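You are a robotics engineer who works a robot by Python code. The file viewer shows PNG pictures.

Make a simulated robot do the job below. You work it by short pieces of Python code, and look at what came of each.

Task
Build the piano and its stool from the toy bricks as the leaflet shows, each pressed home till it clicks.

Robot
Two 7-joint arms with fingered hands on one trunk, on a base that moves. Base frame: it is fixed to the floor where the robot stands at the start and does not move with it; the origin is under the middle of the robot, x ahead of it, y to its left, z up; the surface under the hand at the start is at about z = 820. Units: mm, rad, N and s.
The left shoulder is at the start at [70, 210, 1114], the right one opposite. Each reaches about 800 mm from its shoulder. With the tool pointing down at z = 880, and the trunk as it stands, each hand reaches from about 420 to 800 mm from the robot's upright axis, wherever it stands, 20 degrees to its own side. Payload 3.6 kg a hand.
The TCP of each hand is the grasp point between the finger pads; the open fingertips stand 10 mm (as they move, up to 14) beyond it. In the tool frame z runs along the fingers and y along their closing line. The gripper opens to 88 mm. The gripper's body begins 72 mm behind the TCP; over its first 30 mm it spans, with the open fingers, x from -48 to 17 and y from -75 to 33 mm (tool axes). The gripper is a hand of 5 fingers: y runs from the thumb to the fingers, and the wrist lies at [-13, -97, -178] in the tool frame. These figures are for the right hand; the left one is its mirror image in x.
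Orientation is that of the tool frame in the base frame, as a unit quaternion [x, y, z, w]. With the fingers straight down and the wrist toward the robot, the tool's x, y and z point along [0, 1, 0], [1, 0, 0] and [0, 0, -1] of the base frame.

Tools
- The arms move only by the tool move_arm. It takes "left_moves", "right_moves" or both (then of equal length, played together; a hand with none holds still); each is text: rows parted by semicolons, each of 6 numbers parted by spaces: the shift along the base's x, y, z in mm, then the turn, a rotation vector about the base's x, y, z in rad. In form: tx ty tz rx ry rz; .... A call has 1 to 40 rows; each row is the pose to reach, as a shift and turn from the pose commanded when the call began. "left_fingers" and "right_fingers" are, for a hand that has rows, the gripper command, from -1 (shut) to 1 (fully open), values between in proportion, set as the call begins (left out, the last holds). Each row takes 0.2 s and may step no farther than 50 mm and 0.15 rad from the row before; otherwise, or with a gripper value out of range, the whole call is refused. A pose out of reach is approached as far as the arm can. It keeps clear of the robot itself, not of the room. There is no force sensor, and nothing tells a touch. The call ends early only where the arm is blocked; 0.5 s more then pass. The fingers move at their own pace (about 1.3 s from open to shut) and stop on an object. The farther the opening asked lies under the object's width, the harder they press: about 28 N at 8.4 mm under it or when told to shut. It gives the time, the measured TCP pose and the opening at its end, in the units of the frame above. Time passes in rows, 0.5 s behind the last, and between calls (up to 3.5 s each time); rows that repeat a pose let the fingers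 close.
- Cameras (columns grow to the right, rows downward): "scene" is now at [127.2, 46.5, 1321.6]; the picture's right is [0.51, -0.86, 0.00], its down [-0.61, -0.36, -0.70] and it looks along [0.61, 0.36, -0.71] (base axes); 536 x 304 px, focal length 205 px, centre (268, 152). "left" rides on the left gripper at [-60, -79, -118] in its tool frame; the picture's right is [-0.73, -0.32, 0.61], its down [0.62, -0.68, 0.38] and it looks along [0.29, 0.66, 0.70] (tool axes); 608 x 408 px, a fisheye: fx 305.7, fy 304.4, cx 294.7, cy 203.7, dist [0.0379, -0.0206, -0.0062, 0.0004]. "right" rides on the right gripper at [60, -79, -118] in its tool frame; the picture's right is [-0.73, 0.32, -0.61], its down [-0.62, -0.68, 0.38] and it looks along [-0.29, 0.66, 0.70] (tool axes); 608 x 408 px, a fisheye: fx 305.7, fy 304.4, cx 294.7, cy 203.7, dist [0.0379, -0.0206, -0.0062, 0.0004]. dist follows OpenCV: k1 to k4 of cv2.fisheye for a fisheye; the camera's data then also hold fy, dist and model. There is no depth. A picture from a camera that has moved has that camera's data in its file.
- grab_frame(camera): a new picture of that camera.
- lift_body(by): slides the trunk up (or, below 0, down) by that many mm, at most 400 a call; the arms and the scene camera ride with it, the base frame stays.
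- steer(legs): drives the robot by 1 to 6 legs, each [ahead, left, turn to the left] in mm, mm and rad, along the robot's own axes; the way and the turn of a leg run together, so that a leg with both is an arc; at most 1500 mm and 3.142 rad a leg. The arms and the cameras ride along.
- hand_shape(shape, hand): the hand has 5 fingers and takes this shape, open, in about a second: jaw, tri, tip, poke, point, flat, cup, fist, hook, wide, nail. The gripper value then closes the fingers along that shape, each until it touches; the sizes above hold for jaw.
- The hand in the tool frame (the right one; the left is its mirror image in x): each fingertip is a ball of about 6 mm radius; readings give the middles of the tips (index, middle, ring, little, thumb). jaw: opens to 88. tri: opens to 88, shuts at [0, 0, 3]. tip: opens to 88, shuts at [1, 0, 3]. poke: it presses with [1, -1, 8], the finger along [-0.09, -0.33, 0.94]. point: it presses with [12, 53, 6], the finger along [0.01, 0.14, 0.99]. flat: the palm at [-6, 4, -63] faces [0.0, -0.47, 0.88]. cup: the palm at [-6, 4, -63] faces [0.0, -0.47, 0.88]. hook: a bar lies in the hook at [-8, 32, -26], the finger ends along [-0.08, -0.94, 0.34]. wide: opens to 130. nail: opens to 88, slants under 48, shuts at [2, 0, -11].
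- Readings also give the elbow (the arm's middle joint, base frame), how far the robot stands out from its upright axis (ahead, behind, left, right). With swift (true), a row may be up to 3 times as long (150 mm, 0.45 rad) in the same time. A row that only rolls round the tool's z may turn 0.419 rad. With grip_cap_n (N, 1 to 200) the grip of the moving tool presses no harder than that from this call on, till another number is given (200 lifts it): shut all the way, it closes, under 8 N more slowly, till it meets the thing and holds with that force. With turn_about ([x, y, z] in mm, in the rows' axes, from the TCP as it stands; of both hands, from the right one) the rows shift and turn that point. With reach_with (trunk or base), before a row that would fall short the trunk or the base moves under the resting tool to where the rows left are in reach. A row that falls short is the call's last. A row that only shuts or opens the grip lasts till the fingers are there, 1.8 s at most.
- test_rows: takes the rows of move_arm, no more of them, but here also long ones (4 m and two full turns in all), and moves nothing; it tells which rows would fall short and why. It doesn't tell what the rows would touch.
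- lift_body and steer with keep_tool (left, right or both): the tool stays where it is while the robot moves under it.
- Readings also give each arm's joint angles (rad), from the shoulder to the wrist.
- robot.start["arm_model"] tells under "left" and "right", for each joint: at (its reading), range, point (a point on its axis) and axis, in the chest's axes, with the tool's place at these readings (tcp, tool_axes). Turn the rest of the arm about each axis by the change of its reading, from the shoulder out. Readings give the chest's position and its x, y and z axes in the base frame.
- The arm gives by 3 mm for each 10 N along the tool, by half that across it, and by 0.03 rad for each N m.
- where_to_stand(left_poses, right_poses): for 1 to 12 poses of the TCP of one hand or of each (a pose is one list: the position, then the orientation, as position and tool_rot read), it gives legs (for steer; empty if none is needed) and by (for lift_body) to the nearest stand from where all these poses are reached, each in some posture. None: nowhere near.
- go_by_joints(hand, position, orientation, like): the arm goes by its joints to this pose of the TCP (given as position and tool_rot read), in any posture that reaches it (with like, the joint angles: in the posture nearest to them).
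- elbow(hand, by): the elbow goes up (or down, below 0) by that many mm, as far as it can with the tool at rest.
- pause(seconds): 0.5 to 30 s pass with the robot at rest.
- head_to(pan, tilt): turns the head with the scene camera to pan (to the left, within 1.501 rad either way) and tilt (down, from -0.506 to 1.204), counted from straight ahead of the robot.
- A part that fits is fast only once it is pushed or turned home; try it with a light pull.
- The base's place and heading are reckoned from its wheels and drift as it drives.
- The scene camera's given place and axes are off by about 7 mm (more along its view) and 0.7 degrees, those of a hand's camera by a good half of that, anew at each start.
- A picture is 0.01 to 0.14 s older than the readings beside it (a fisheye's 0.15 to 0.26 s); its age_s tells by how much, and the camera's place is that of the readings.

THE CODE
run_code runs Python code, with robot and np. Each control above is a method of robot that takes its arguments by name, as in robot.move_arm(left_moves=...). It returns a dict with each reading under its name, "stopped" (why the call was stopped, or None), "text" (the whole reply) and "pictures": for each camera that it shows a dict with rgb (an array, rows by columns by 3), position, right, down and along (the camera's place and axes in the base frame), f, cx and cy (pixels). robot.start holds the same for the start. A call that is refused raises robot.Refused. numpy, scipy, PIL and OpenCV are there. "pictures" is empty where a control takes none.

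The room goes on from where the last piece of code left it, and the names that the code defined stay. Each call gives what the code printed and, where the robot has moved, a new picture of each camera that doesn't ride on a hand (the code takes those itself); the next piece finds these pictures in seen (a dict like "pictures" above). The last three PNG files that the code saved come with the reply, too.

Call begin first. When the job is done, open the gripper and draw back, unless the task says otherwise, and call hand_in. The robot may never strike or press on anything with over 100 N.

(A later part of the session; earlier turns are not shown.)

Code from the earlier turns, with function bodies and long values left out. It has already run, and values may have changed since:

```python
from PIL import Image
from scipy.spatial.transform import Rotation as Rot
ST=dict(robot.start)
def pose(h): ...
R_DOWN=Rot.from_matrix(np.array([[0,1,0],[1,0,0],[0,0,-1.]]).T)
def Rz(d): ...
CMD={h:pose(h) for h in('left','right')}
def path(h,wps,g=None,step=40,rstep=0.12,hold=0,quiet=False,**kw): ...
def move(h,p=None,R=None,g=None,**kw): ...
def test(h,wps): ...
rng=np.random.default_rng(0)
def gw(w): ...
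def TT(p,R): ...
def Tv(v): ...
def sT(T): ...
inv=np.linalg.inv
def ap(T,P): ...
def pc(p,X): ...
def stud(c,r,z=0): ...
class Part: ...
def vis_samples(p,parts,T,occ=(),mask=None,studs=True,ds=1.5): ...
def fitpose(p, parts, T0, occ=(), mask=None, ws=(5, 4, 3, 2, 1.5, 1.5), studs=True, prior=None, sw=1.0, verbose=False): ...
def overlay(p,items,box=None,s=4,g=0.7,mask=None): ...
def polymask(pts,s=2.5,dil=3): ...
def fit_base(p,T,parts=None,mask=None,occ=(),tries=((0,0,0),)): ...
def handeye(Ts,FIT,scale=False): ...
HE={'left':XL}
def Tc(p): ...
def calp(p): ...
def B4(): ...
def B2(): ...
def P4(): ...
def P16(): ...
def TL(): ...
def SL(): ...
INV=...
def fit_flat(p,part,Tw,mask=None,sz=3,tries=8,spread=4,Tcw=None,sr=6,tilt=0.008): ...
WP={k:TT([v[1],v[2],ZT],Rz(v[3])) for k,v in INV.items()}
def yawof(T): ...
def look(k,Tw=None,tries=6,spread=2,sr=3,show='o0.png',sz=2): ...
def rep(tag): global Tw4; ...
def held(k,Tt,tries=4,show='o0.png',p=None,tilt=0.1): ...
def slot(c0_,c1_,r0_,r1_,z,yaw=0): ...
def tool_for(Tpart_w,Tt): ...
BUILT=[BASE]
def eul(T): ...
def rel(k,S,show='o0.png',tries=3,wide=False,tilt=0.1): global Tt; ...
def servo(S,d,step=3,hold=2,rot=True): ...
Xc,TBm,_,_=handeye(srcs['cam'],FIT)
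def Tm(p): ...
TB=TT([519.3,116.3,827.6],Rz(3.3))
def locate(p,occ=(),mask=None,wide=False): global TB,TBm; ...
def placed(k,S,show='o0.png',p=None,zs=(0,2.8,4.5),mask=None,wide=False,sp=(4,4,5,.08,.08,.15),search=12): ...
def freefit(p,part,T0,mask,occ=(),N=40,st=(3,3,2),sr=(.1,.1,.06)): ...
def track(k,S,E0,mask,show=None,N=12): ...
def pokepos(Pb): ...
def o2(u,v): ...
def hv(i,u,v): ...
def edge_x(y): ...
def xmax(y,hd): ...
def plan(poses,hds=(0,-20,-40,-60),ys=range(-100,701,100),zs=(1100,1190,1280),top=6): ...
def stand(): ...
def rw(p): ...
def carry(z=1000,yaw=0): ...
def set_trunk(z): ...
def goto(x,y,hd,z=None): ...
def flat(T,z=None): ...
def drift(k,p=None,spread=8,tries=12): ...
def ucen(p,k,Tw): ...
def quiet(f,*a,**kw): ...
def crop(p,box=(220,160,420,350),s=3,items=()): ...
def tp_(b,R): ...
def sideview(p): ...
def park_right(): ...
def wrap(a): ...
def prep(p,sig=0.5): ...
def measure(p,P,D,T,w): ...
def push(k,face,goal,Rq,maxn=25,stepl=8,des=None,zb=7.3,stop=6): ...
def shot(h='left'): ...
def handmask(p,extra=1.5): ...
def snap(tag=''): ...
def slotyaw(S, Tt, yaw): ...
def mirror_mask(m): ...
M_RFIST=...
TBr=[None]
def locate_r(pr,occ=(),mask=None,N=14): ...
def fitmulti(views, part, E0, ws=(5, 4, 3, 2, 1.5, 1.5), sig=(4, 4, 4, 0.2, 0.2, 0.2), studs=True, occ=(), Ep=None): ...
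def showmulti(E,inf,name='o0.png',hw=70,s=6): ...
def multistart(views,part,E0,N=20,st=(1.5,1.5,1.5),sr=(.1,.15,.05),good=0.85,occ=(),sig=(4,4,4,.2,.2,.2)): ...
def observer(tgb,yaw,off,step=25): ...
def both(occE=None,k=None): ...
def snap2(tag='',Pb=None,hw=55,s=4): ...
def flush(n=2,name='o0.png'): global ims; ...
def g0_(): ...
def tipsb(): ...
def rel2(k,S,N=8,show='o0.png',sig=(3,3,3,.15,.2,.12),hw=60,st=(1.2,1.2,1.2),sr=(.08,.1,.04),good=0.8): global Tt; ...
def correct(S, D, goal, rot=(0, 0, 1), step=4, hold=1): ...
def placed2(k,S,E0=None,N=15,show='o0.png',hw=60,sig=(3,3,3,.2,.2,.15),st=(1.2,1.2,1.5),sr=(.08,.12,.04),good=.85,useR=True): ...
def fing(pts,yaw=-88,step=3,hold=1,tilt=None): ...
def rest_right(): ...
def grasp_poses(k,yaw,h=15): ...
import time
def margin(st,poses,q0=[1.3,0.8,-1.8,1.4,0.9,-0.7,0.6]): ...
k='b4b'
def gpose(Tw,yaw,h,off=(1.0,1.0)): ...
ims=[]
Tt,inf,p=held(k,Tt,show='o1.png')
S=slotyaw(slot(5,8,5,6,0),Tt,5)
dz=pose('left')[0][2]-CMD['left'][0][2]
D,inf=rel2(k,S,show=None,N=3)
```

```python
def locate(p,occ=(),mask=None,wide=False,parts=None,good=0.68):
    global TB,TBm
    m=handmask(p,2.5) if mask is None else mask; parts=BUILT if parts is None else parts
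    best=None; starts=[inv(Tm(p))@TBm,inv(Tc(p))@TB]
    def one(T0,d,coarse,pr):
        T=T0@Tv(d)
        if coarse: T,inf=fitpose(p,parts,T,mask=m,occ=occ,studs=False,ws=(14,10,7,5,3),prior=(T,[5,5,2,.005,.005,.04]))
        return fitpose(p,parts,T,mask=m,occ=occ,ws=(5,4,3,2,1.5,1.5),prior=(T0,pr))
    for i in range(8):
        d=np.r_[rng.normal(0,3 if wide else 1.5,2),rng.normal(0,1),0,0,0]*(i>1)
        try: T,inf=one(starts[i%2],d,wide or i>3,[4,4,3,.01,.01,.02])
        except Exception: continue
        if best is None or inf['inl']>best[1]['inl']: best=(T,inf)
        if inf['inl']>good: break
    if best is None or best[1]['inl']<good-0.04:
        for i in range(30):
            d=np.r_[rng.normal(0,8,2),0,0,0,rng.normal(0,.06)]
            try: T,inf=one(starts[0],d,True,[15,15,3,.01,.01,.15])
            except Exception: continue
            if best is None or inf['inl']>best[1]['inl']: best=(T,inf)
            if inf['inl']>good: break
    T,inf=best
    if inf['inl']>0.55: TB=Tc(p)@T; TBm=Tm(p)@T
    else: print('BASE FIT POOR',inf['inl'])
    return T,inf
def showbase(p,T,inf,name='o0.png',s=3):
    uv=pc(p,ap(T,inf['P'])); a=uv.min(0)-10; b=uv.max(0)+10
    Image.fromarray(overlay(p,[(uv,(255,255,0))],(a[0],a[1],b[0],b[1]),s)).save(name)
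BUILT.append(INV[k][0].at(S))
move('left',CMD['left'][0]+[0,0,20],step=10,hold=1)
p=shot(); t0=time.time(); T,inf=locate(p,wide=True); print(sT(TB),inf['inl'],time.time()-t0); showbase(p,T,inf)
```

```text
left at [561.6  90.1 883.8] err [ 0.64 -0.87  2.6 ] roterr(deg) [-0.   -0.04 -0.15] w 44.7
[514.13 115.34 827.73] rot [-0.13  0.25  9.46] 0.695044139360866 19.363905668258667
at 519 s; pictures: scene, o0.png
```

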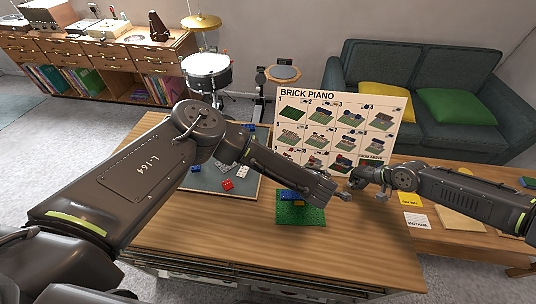

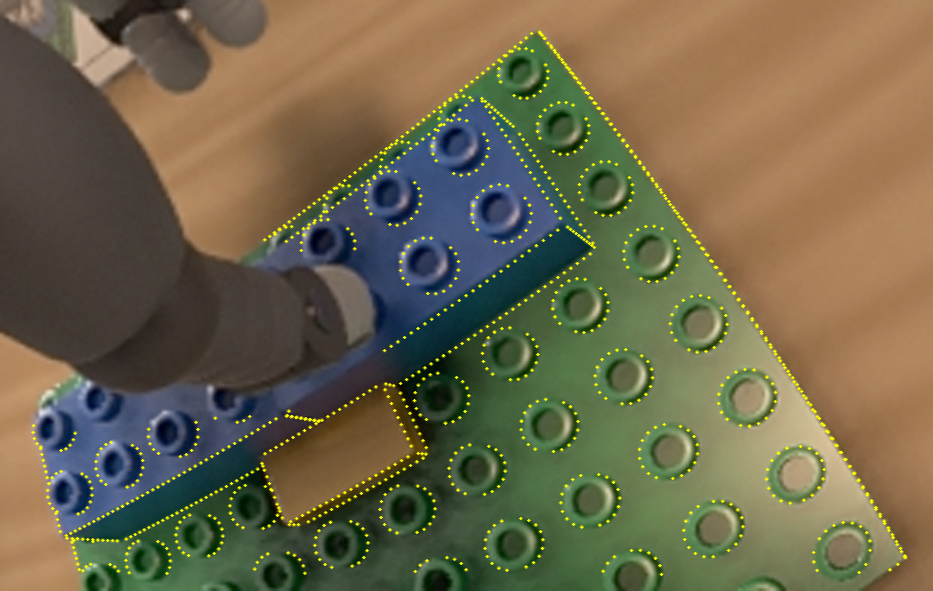

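```python
def check(k,S,useR=True,N=3,hw=70,show='o0.png'):
    global BUILT
    keep=BUILT; BUILT=[o for o in keep if not (np.allclose(o.T[:3,3],S[:3,3]) and o is not keep[0])]
    try: E=placed2(k,S,E0=S,hw=hw,N=N,useR=useR,show=show,st=(.5,.5,1),sr=(.02,.02,.01))
    finally: BUILT=keep
    return E
SL_={'b4a':BUILT[1].T,'or':BUILT[2].T,'b4b':S}
move('left',CMD['left'][0]+[-10,25,10],step=15,hold=1)
check('b4b',S); check('b4a',SL_['b4a'],show='o1.png')
```

```text
left at [550.9 116.6 892.5] err [-0.06  0.63  1.3 ] roterr(deg) [-0.16 -0.22 -0.07] w 44.7
placed b4b [ 0.36  0.11 -0.23] rot [-0.67  1.51 -0.17] inl 0.57 (0.77, 0.69) TB [513.1  116.55 827.44] 9.5
placed b4a [ 1.04  1.4  -0.96] rot [ 2.85 -0.73  1.11] inl 0.65 (0.72, 0.51) TB [513.01 116.56 827.77] 9.6
at 520 s; pictures: scene, o0.png, o1.png
```

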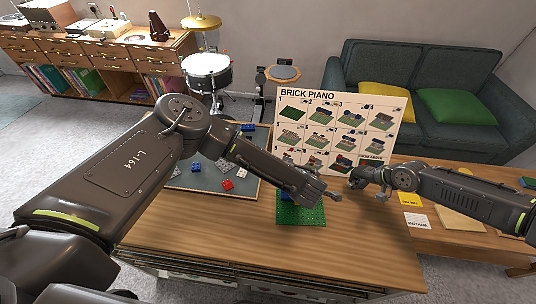

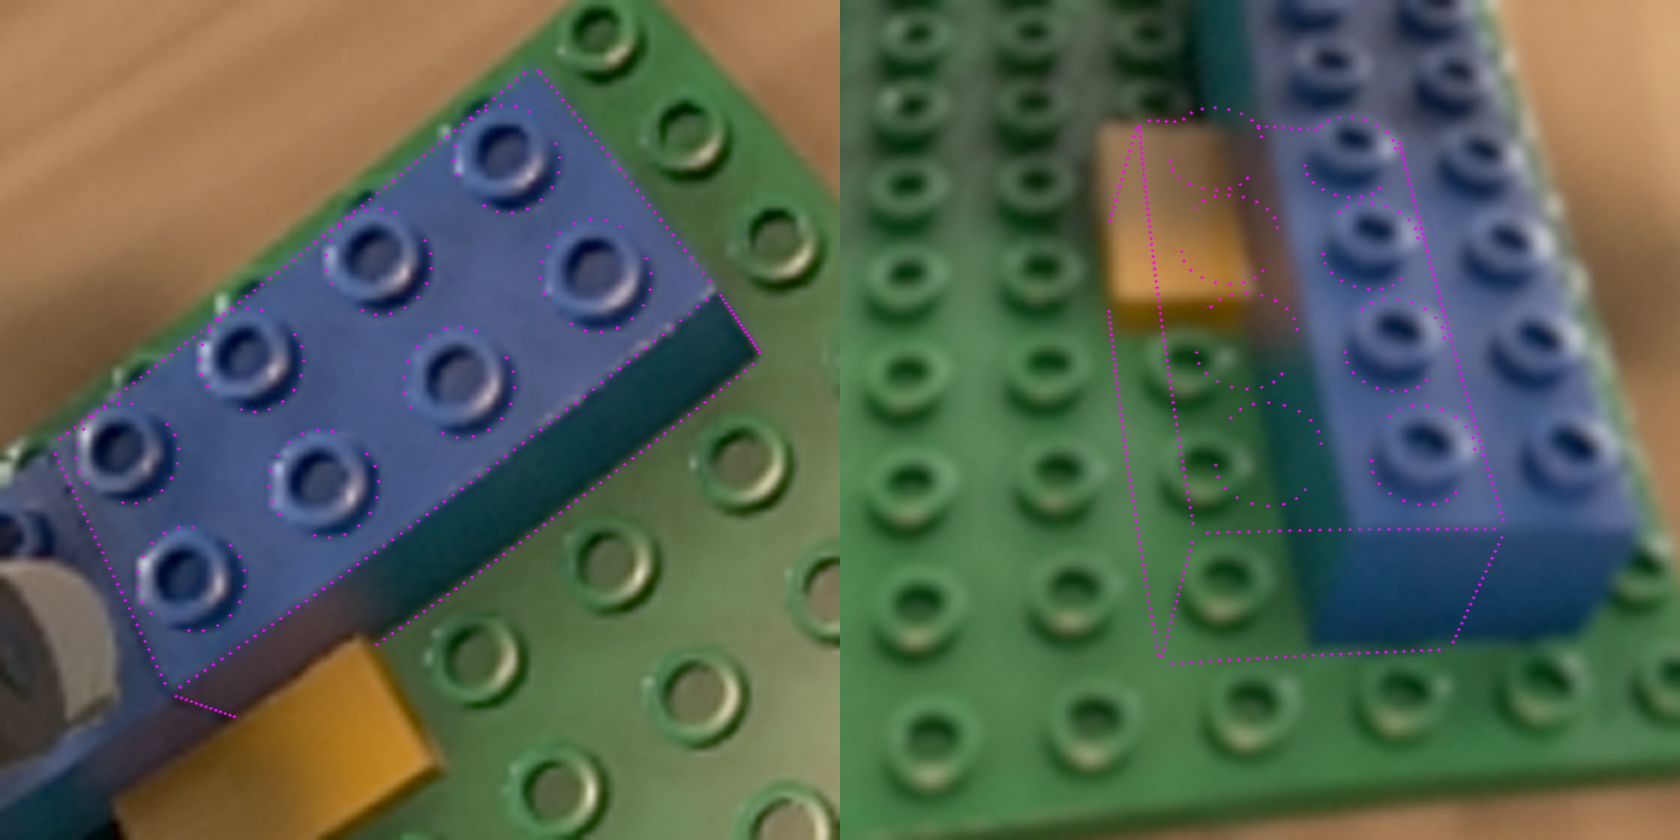

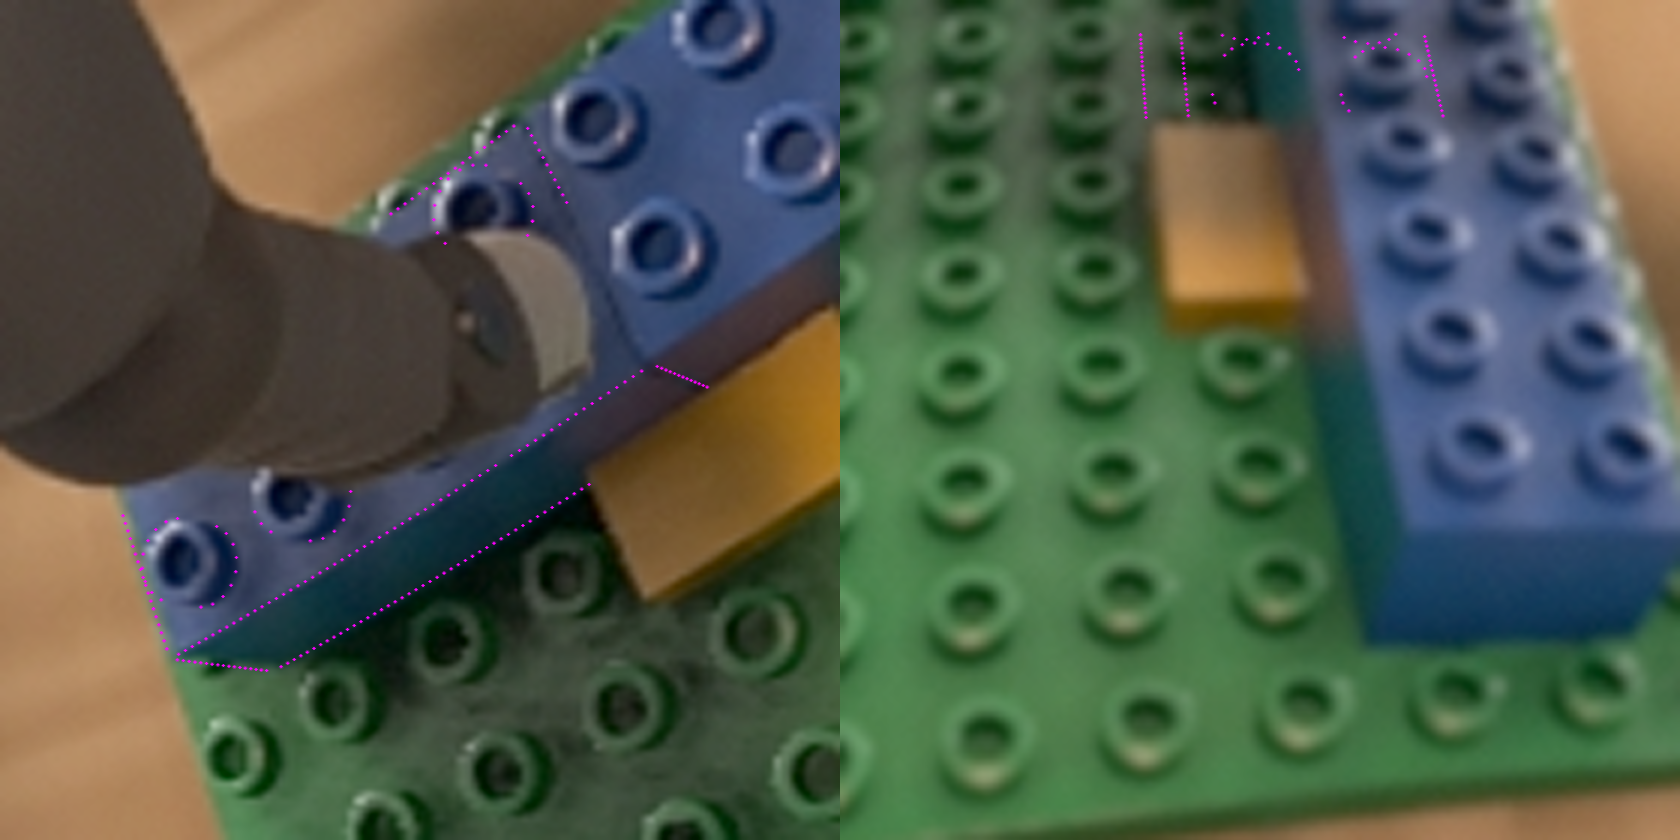

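```python
def locate_r(pr,occ=(),mask=None,N=10,good=0.6):
    m=M_RFIST if mask is None else mask
    starts=[inv(Tc(pr))@(TB if TBr[0] is None else TBr[0]@TB),inv(Tc(pr))@TB]; best=None
    for i in range(N):
        T0=starts[i%2]
        T=T0@Tv(np.r_[rng.normal(0,2.5,2),rng.normal(0,1.5),0,0,0]*(i>1))
        try:
            if i>1: T,inf=fitpose(pr,BUILT,T,mask=m,occ=occ,studs=False,ws=(14,10,7,5,3),prior=(T0,[5,5,3,.005,.005,.02]))
            T,inf=fitpose(pr,BUILT,T,mask=m,occ=occ,ws=(5,4,3,2,2),prior=(T0,[5,5,5,.015,.015,.02]))
        except Exception: continue
        if np.linalg.norm((Tc(pr)@T)[:2,3]-TB[:2,3])>9: continue
        if best is None or inf['inl']>best[1]['inl']: best=(T,inf)
        if inf['inl']>good: break
    if best is None: return starts[0],dict(inl=0)
    T,inf=best
    if inf['inl']>0.45: TBr[0]=Tc(pr)@T@inv(TB)
    return T,inf
TBr[0]=np.eye(4)
check('b4b',S); print((TBr[0]@TB)[:3,3]-TB[:3,3])
for kk in('b2a','b2b','b2c','b2d'):
    y0=yawof(WP[kk]); print(kk,[(round(y0+a),margin((52,149,0,1260),grasp_poses(kk,y0+a)[:1])[0]) for a in(-90,0,90)])
```

```text
placed b4b [ 0.27  0.15 -0.06] rot [-0.31  1.42 -0.11] inl 0.82 (0.78, 0.73) TB [513.08 116.56 827.49] 9.5
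[ 0.43 -3.17  1.53]
b2a [(-70, np.float64(0.33)), (20, np.float64(0.57)), (110, np.float64(0.03))]
b2b [(-76, -61), (14, np.float64(0.7)), (104, -49)]
b2c [(-108, -75), (-18, np.float64(0.65)), (72, np.float64(0.36))]
b2d [(-95, -134), (-5, -56), (85, -48)]
at 520 s; pictures: o0.png
```

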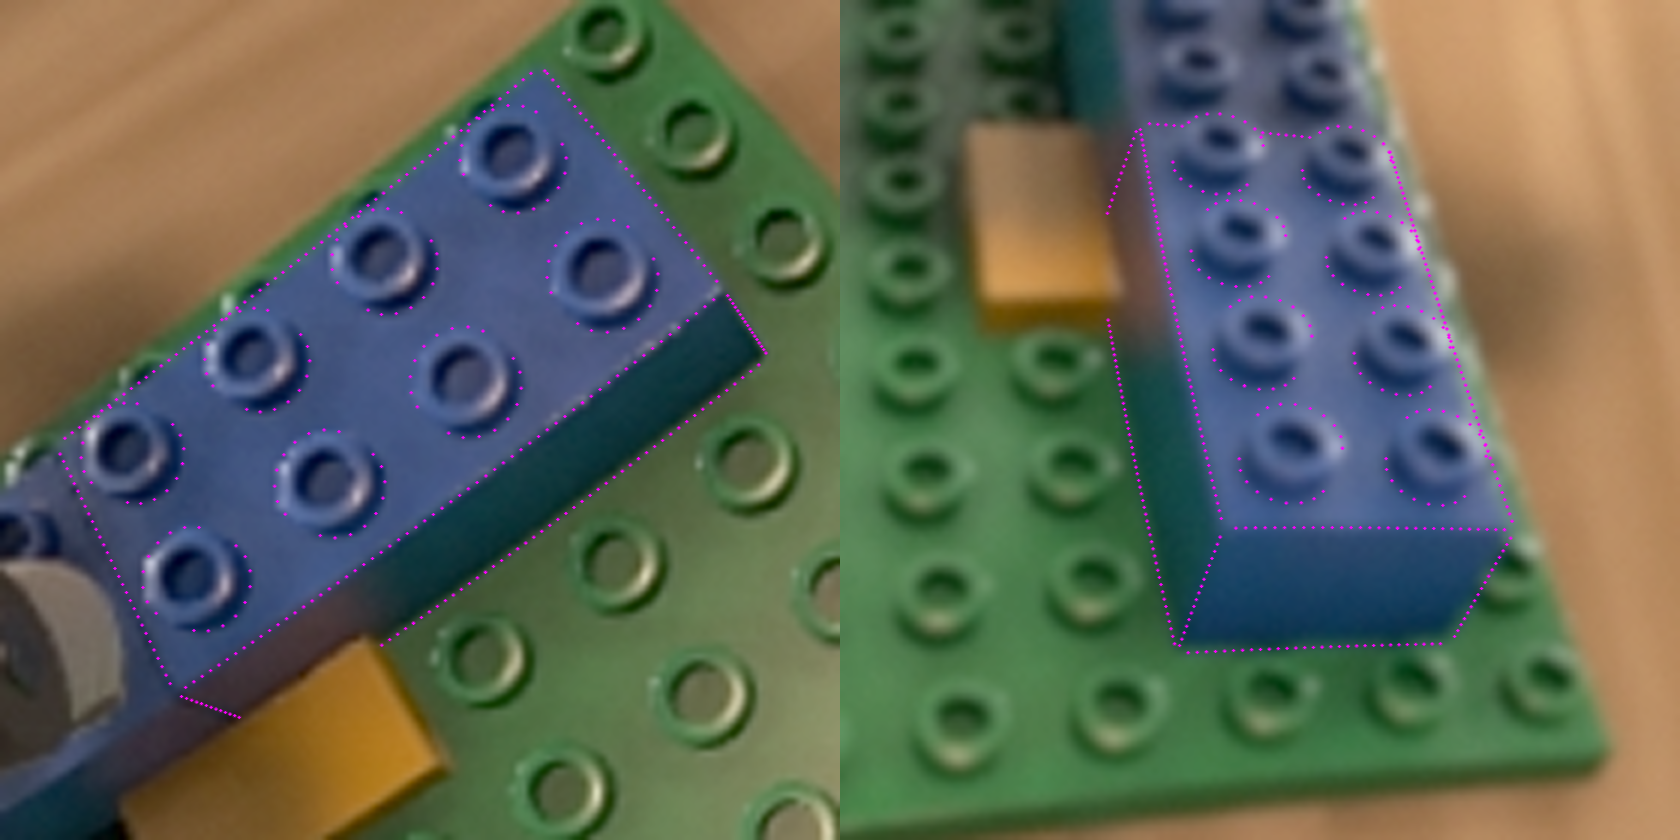

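```python
rest_right()
def totray(k,yaw,z=70,w=46,dr=True):
    c=WP[k][:3,3]; R_=Rz(yaw)*R_DOWN; p0,R0=CMD['left']
    t=test('left',[(c+[0,0,z+30],R_),(c+[0,0,5],R_)]).split('\n')[0]
    if 'every' not in t: print(t); return False
    wps=[]
    if p0[1]<270: wps=[([p0[0],p0[1],max(p0[2],940)],R0,25),([520,300,950],R0,40)]
    path('left',wps+[(c+[0,0,z+40],R_,40),(c+[0,0,z],R_,20)],g=gw(w),hold=1,quiet=True)
    if dr: drift(k)
    Tw,inf,p=look(k); WP[k]=Tw; return True
k='b2a'; totray(k,yawof(WP[k]))
```

```text
drift via b2a [-1.62  1.24  0.46] -0.32 inl 0.87
b2a [582.01 512.03 828.1 ] rot [-0.2   0.23 19.39] 200 0.86 0.23 [0.29 0.23 0.68]
at 528 s; pictures: scene, o0.png
```

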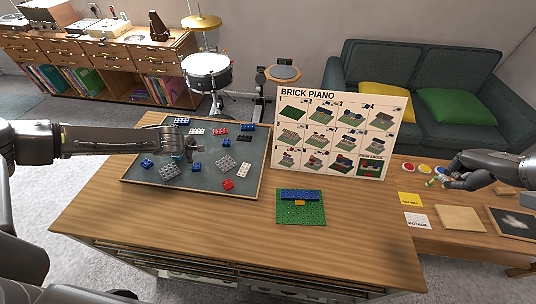

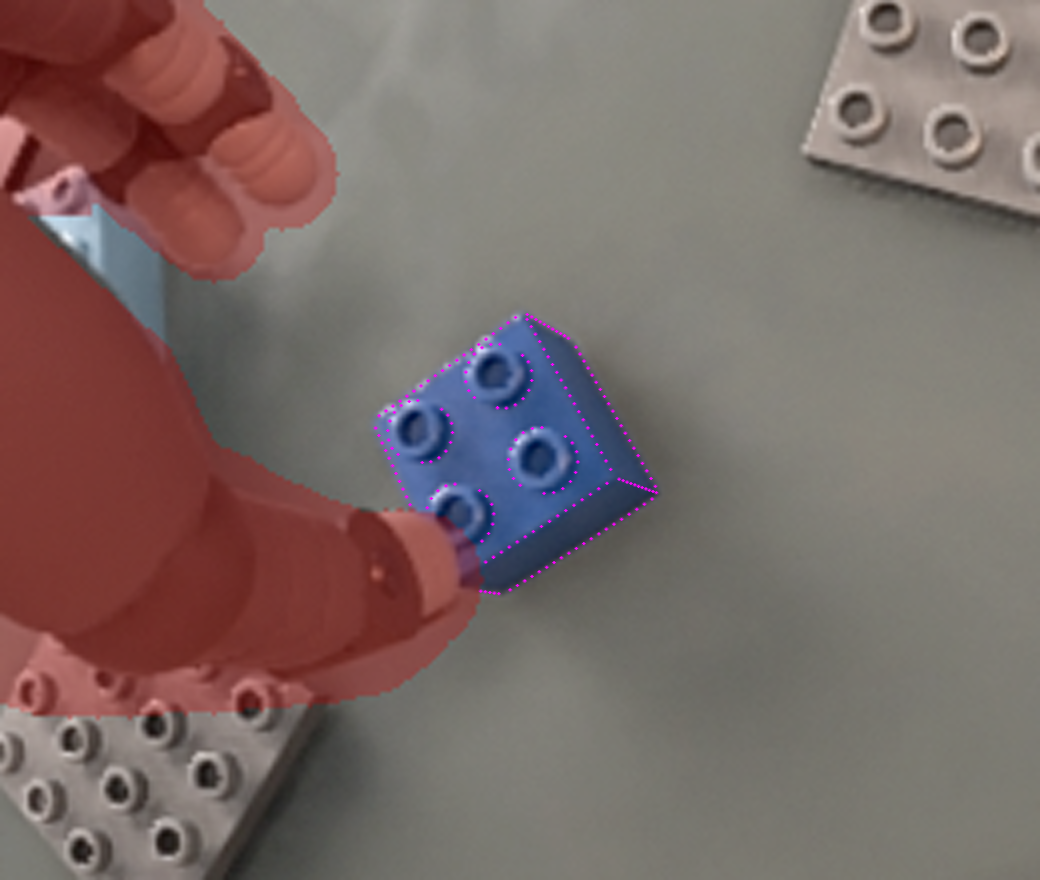

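```python
def pick(k,yaw,h=14,cap=12,off=(0.0,0.0),lift=30):
    global Tt,ims
    Tw=WP[k]; dy=wrap(yaw-yawof(Tw))
    P_,R_=gpose(Tw,yaw,h,off); move('left',P_+[0,0,20],R_,step=15,hold=1,quiet=True)
    Tw,inf,p=look(k,show=None,tries=3); WP[k]=Tw
    P_,R_=gpose(Tw,yawof(Tw)+dy,h,off); move('left',P_,R_,step=6,hold=1,quiet=True)
    Tw,inf,p=look(k,show=None,tries=3); WP[k]=Tw
    Tt=inv(TT(*CMD['left']))@Tw; print('in tool',Tt[:3,3])
    ims=[]; snap('open')
    move('left',g=-1,hold=2,grip_cap_n=cap,quiet=True); snap('shut')
    move('left',CMD['left'][0]+[0,0,lift],step=8,hold=1,quiet=True); snap('lift')
    Tt=TT([0,-2,0],np.eye(3))@Tt
    Tt,inf,p=held(k,Tt,show=None,tries=6); ims[-1]=crop(p,items=[(pc(p,ap(inv(HE['left'])@Tt,inf['P'])),(255,0,255))]); flush(3)
pick(k,yawof(WP[k]))
```

```text
b2a [583.21 511.53 826.7 ] rot [-0.32  0.25 19.47] 198 0.77 0.25 [0.3  0.21 0.5 ]
b2a [582.91 512.62 826.52] rot [-0.32  0.24 19.48] 153 0.8 0.21 [0.36 0.23 0.55]
in tool [ 1.13  0.08 15.48]
open 529.9 46.2 [[-7.0, 29.3, 3.2], [6.6, 29.6, 3.1], [-0.5, -30.4, 2.3]] z 841.4
shut 531.8 19.3 [[-7.3, 14.7, 1.7], [7.1, 14.0, 3.2], [0.0, -17.7, 2.8]] z 841.7
lift 533.2 19.0 [[-7.3, 14.7, 1.7], [7.1, 14.0, 3.2], [0.0, -17.7, 2.8]] z 872.2
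held [ 1.16  0.26 14.44] rot [179.98  -0.28  88.51] 91 0.82 0.15 [0.59 0.33 0.96 0.52 0.78 0.42] 19.0
at 533 s; pictures: scene, o0.png
```

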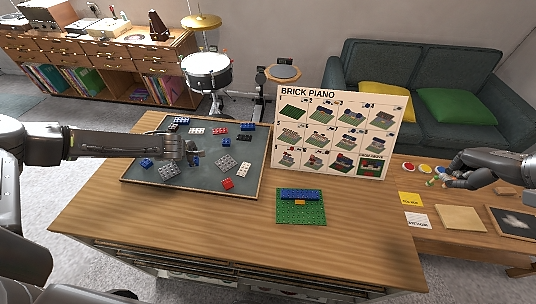

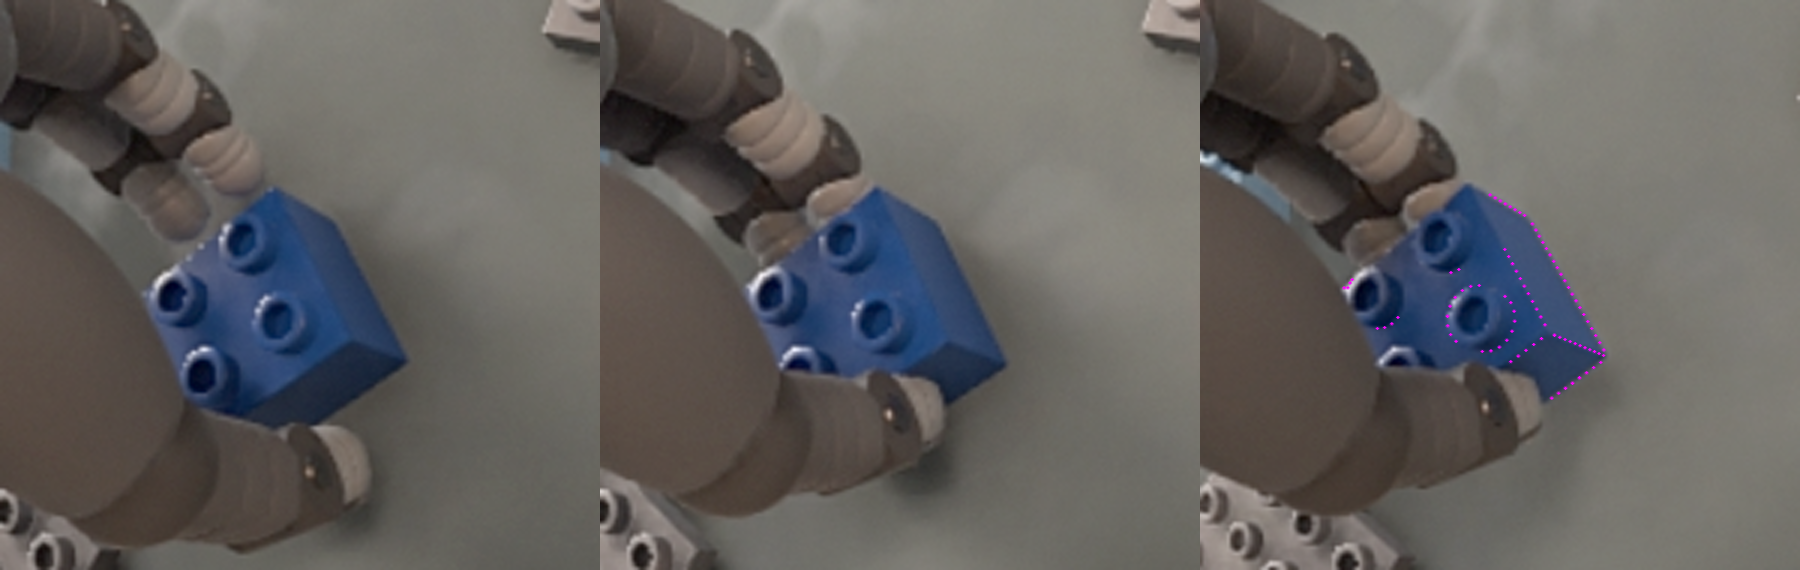

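```python
def slotyaw(S,Tt,yaw,sym=(0,180)):
    best=None
    for a in sym:
        S2=S@TT([0,0,0],Rz(a)); P_,R_=tool_for(TB@S2,Tt); y=wrap(yawof(TT([0,0,0],R_*R_DOWN.inv()))-yaw)
        if best is None or abs(y)<best[0]: best=(abs(y),S2)
    return best[1]
def tobase(k,S,d,wide=False):
    global Tt
    p0,R0=CMD['left']; P_,R_=tool_for(TB@TT(d,np.eye(3))@S,Tt)
    t=test('left',[(P_+[0,0,30],R_),(P_-[0,0,d[2]+12],R_)]).split('\n')[0]
    if 'every' not in t: print(t); return False
    wps=[]
    if p0[1]>280: wps=[([p0[0],p0[1],max(p0[2],925)],R0,25),([520,300,max(940,P_[2]+30)],Rot.from_rotvec((R_*R0.inv()).as_rotvec()*.7)*R0,40)]
    path('left',wps+[(P_+[0,0,25],R_,35),(P_,R_,12)],hold=1,quiet=True); print(ST['left_joint angles'])
    return True
S=slotyaw(slot(1,2,3,4,0),Tt,-80,(0,90,180,270))
tobase(k,S,[-4,0,40])
E,p=rel(k,S,show=None,wide=True)
observer([0,48,10],-10,[-120,-75,125])
D,inf=rel2(k,S,hw=70,N=4)
```

```text
[1.491, 0.517, -2.1, 1.721, 1.644, -0.387, -0.358]
rel [-1.19 -2.4  38.95] rot [-0.31  0.11 -0.6 ] | in hand [ 1.74  1.06 15.91] [-0.18  0.48  1.04] | inl 0.82 0.77 w 19.0 TB [512.61 114.51 827.01]
right at [451.93  13.97 844.24]
rel [-2.31  3.79 41.61] rot [ 0.12  0.02 -0.25] | in hand [ 0.9  -0.43 13.25] | inl 0.79 (0.76 0.72) w 19.0 TB [511.92 113.36 826.93] t 541.7
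at 542 s; pictures: scene, o0.png
```

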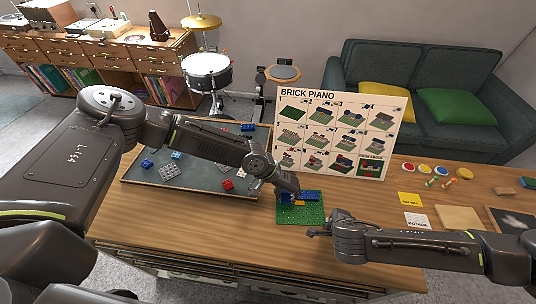

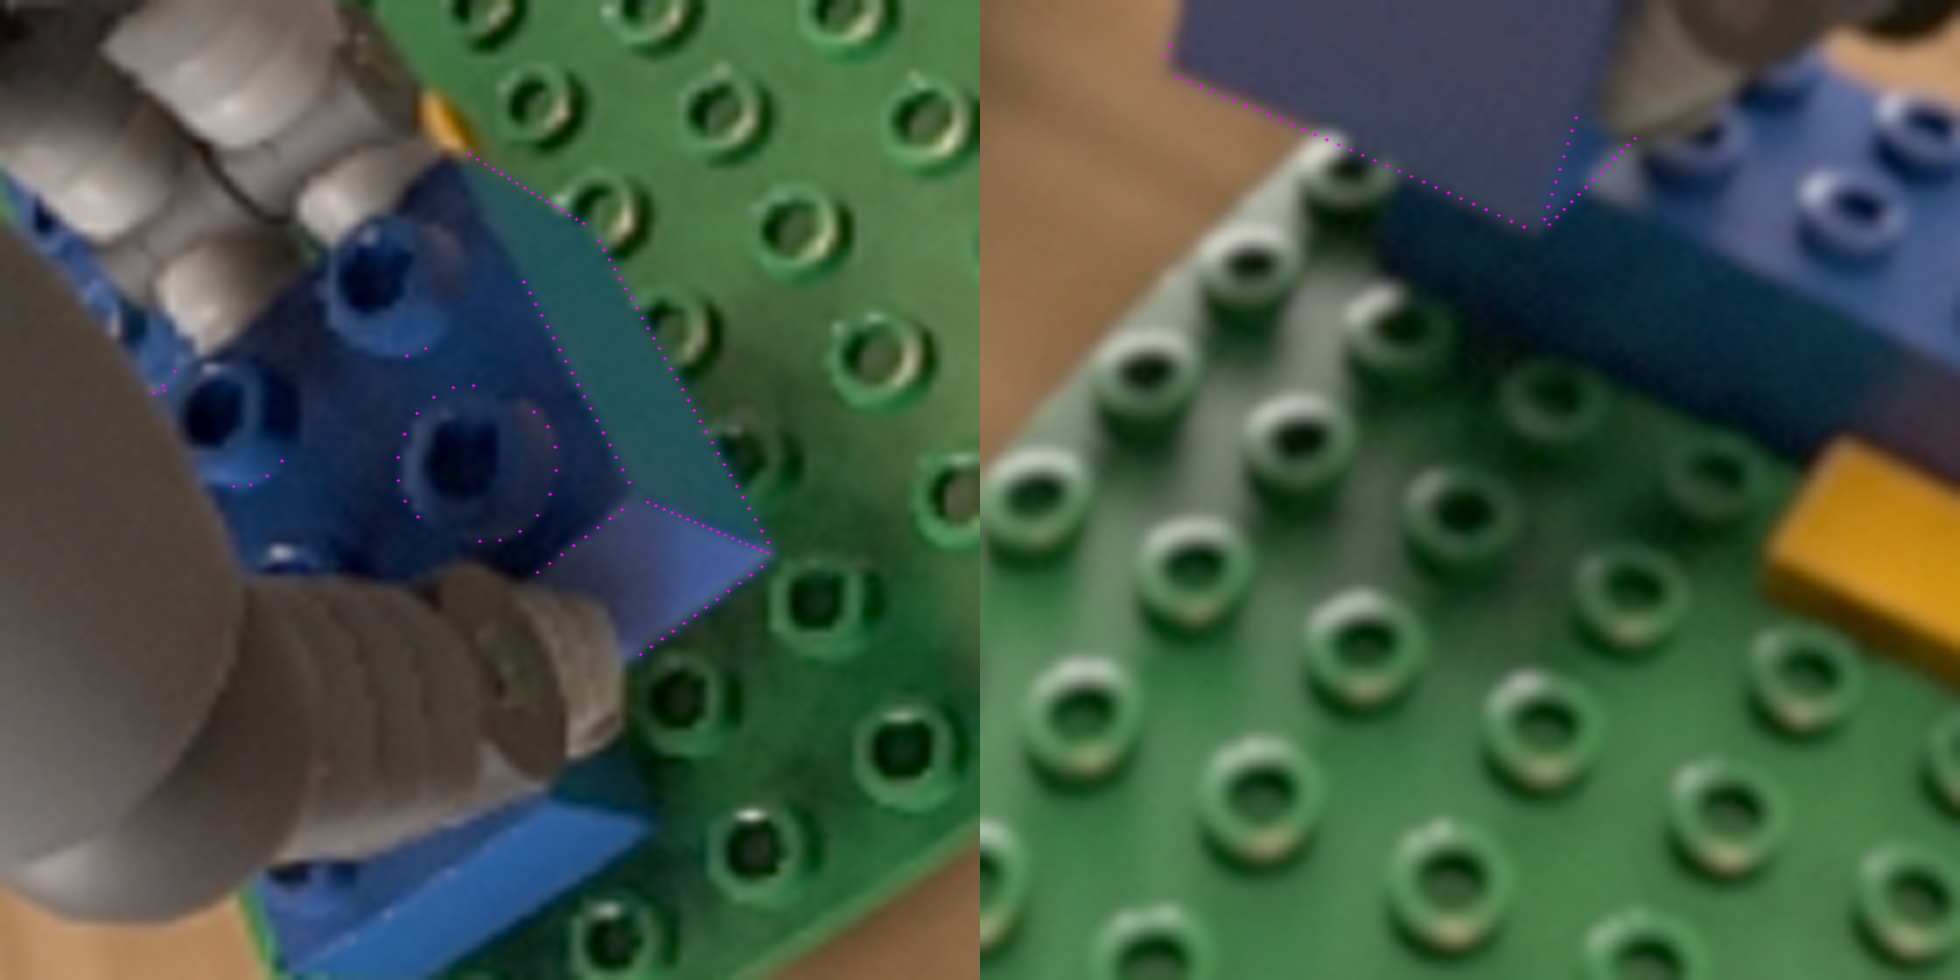

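```python
def lower(k,S,D,wps,N=3,tol=0.6,maxit=3):
    for j,g in enumerate(wps):
        g=np.array(g,float)
        for it in range(maxit if j==len(wps)-1 else 1):
            correct(S,D,g,rot=(1,1,1) if np.abs(eul(D)[:2]).max()>0.8 else (0,0,1),step=5 if g[2]>9 else 2.5)
            D,inf=rel2(k,S,show=None,N=N)
            if np.linalg.norm((D[:3,3]-g)[:2])<tol and abs(eul(D)[2])<0.7: break
    return D,inf
def press(k,S,D,g,maxdef=13,extra=2.5,N=3,tiltmax=3):
    correct(S,D,g,rot=(0,0,0),step=2); D,inf=rel2(k,S,show=None,N=N); ok=False
    for i in range(7):
        move('left',CMD['left'][0]-[0,0,2.5],step=1.3,hold=1,quiet=True); D,inf=rel2(k,S,show=None,N=N)
        df=pose('left')[0][2]-CMD['left'][0][2]; print('   defl %.1f'%df)
        if D[2,3]<1: ok=True; break
        if np.abs(eul(D)[:2]).max()>tiltmax or df>maxdef: break
    if ok and extra:
        move('left',CMD['left'][0]-[0,0,extra],step=1.3,hold=2,quiet=True); D,inf=rel2(k,S,show=None,N=N); print('   defl %.1f'%(pose('left')[0][2]-CMD['left'][0][2]))
    df=pose('left')[0][2]-CMD['left'][0][2]
    move('left',CMD['left'][0]+[0,0,max(0,df-2)],step=2.5,hold=1,quiet=True); D,inf=rel2(k,S,N=N,hw=65)
    return ok,D
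D,inf=lower(k,S,D,[(-3,0,26),(-2,0,12),(-0.8,0,5.8)])
ok,D=press(k,S,D,(-0.4,0,3)); print(ok)
```

```text
rel [-3.88  0.15 26.98] rot [0.34 0.12 0.2 ] | in hand [ 1.04 -0.35 13.63] | inl 0.79 (0.77 0.69) w 19.0 TB [512.95 113.29 825.59] t 543.0
rel [-2.69  0.56 12.94] rot [-0.16  0.49 -0.12] | in hand [ 0.95 -0.25 13.33] | inl 0.69 (0.79 0.66) w 19.0 TB [513.75 112.74 825.03] t 544.1
rel [-0.55 -1.11  5.75] rot [ 0.3   0.06 -0.02] | in hand [ 1.19 -0.29 13.61] | inl 0.56 (0.81 0.63) w 19.0 TB [513.71 113.9  824.83] t 545.0
rel [-0.6  -1.1   4.08] rot [-0.65 -0.39 -0.19] | in hand [ 1.22 -0.13 13.43] | inl 0.55 (0.80 0.64) w 19.1 TB [513.4  114.79 826.67] t 545.7
rel [-1.08  0.81  4.29] rot [-0.47 -0.39  0.55] | in hand [ 1.27 -0.22 13.36] | inl 0.51 (0.80 0.65) w 19.1 TB [513.67 114.1  828.26] t 546.2
rel [-0.16  0.76  4.49] rot [-0.33  0.11  0.7 ] | in hand [ 1.18 -0.3  13.29] | inl 0.54 (0.81 0.64) w 19.1 TB [513.34 113.38 826.8 ] t 546.8
rel [-0.47  0.32  4.02] rot [-0.27 -0.87  0.71] | in hand [ 1.29 -0.42 13.27] | inl 0.56 (0.80 0.64) w 19.1 TB [513.68 113.99 824.79] t 547.7
   defl 3.5
rel [-0.41  0.25  4.12] rot [-0.38 -1.28  0.65] | in hand [ 1.24 -0.49 12.8 ] | inl 0.53 (0.82 0.64) w 19.1 TB [513.58 114.13 822.53] t 548.4
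   defl 5.6
rel [-0.4   0.21  3.92] rot [-0.49 -1.11  0.78] | in hand [ 1.21 -0.71 12.58] | inl 0.56 (0.80 0.64) w 19.0 TB [513.51 114.39 820.39] t 549.2
   defl 7.2
rel [-0.43  0.28  3.97] rot [-0.2  -1.03  0.79] | in hand [ 0.86 -1.16 12.03] | inl 0.59 (0.79 0.63) w 19.0 TB [513.12 114.72 818.29] t 550.1
   defl 9.3
rel [-0.36  0.18  4.06] rot [-0.3  -1.42  0.79] | in hand [ 1.39 -1.39 11.81] | inl 0.54 (0.78 0.64) w 19.1 TB [513.6  115.13 815.91] t 550.8
   defl 11.5
rel [ 0.73 -0.86  2.14] rot [ 0.78 -1.6   1.06] | in hand [ 1.98 -1.6  12.19] | inl 0.45 (0.79 0.63) w 18.9 TB [512.95 116.26 814.83] t 551.9
   defl 8.3
rel [ 0.91 -1.14 -1.75] rot [ 0.09  0.42 -0.22] | in hand [ 1.67 -1.61 12.36] | inl 0.48 (0.80 0.62) w 18.9 TB [512.6  116.45 816.07] t 552.5
   defl 10.5
rel [ 0.29  0.2  -0.26] rot [0.43 0.63 0.36] | in hand [ 1.01 -3.11 10.33] | inl 0.59 (0.80 0.63) w 19.3 TB [512.58 116.65 813.99] t 553.4
   defl 12.5
rel [ 0.37  0.14 -0.36] rot [0.33 0.37 0.29] | in hand [ 1.07 -2.18 11.57] | inl 0.59 (0.80 0.63) w 18.5 TB [512.72 115.78 823.49] t 554.7
True
at 555 s; pictures: scene, o0.png
```

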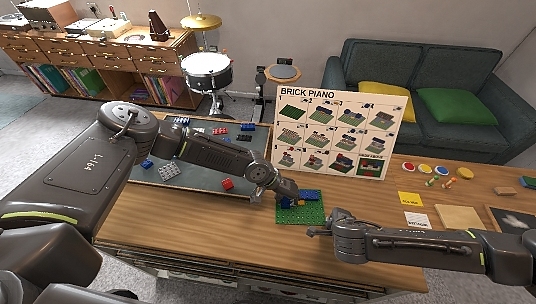

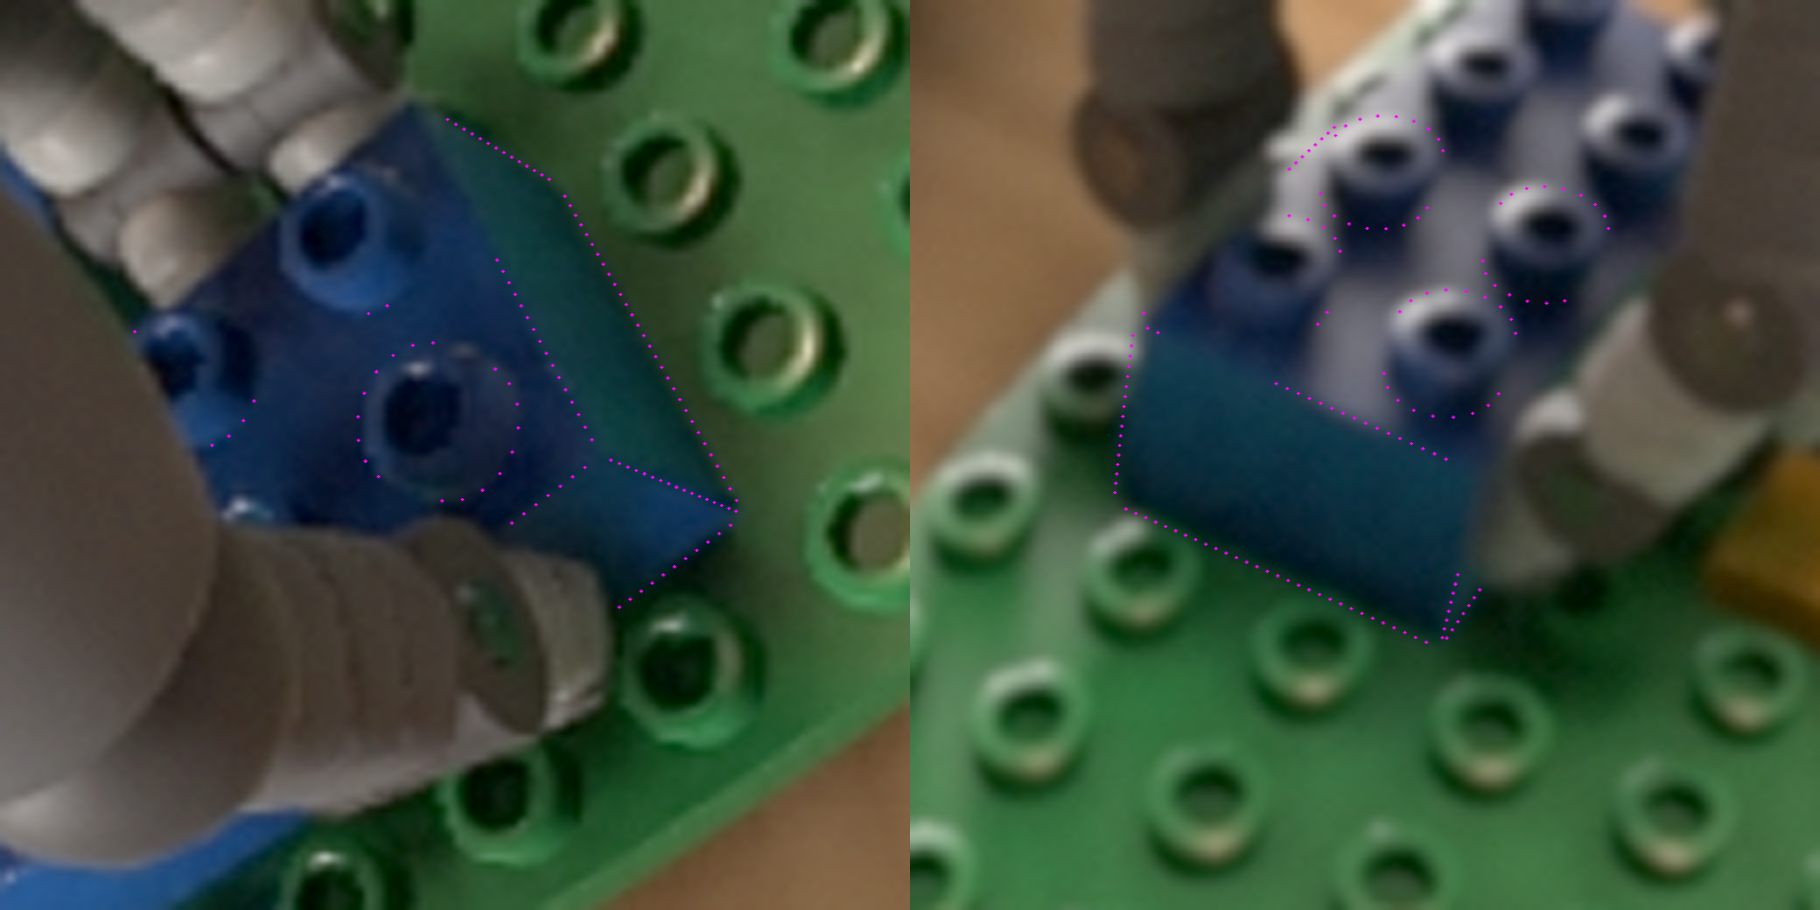

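```python
BUILT.append(INV[k][0].at(S)); SL_[k]=S
ims=[]
def tbq(tag):
    p,pr=snap2(tag); T,inf=locate(p); print('   TB',np.round(TB[:3,3],1),round(yawof(TB),1),round(inf['inl'],2))
tbq('held')
move('left',g=gw(26),hold=1,quiet=True); tbq('26')
move('left',g=gw(33),hold=1,quiet=True); tbq('33')
move('left',CMD['left'][0]+[0,0,7],step=2,hold=1,quiet=True); tbq('up')
flush(2)
```

```text
held 554.7 w 18.5 [[-6.4, 13.6, 3.5], [7.9, 13.3, 2.7], [0.3, -18.6, 2.9]] z 838.1
   TB [512.7 115.8 823.5] 10.0 0.78
26 556.4 w 27.0 [[-5.9, 16.1, 3.5], [8.8, 14.3, 0.9], [0.5, -20.9, 1.5]] z 837.7
   TB [513.  114.8 823.8] 9.9 0.78
33 557.8 w 42.6 [[-7.7, 31.6, 4.0], [7.1, 20.7, 2.9], [0.1, -28.0, 2.6]] z 838.3
   TB [512.6 113.6 822.6] 9.9 0.76
up 559.6 w 32.9 [[-6.6, 21.2, 3.9], [6.8, 22.6, 2.6], [1.0, -23.0, 1.7]] z 843.5
   TB [513.1 113.3 826.6] 9.9 0.76
at 560 s; pictures: scene, o0.png
```

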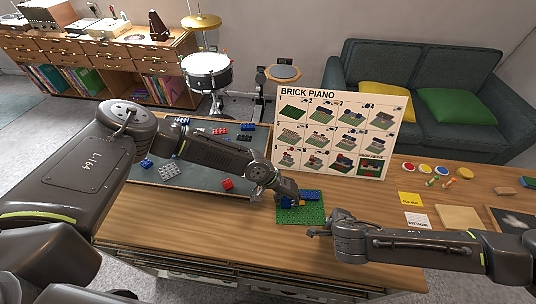

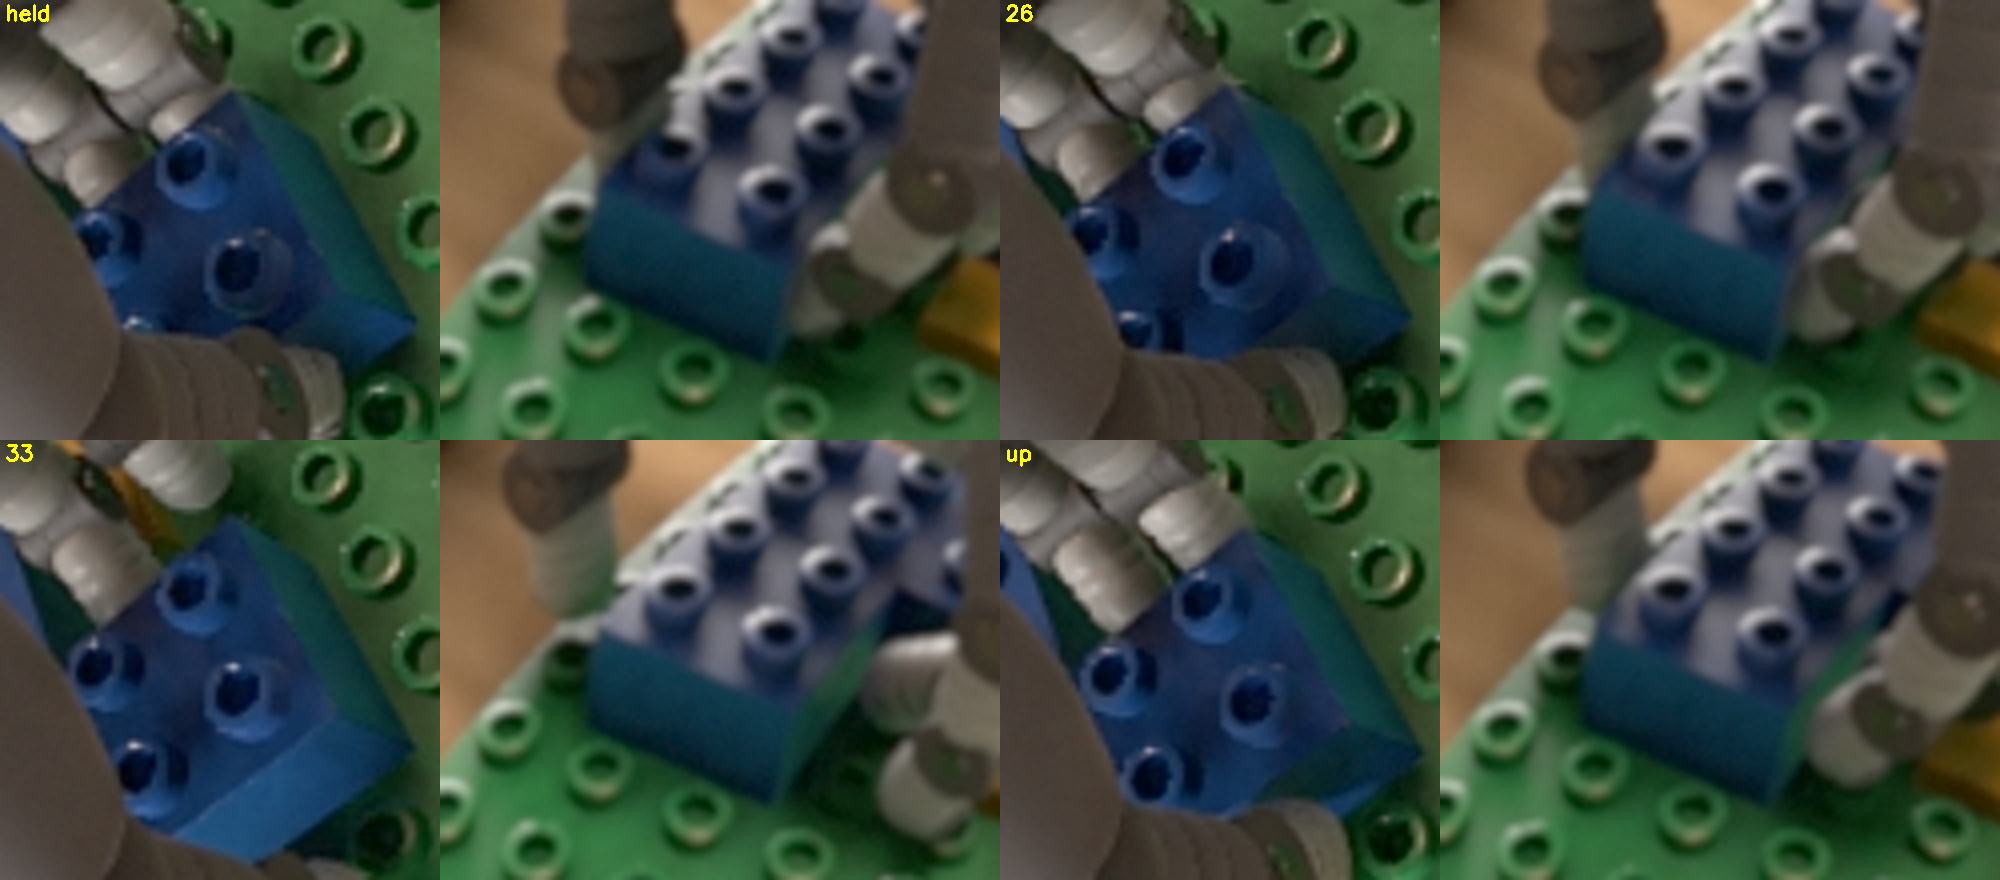

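```python
move('left',CMD['left'][0]+[0,0,20],g=gw(40),step=4,quiet=True)
move('left',CMD['left'][0]+[0,0,15],step=10,hold=1,quiet=True)
check(k,S,show='o1.png',hw=60)
k='b2b'; totray(k,yawof(WP[k]))
```

```text
placed b2a [ 0.15  0.37 -0.19] rot [1.03 0.37 0.32] inl 0.65 (0.74, 0.69) TB [513.55 113.93 827.65] 9.9
drift via b2b [-2.19  0.3  -0.  ] 0.39 inl 0.89
b2b [725.12 442.7  827.53] rot [-0.03  0.12 14.1 ] 208 0.88 0.22 [0.27 0.21 0.64]
at 568 s; pictures: scene, o1.png, o0.png
```

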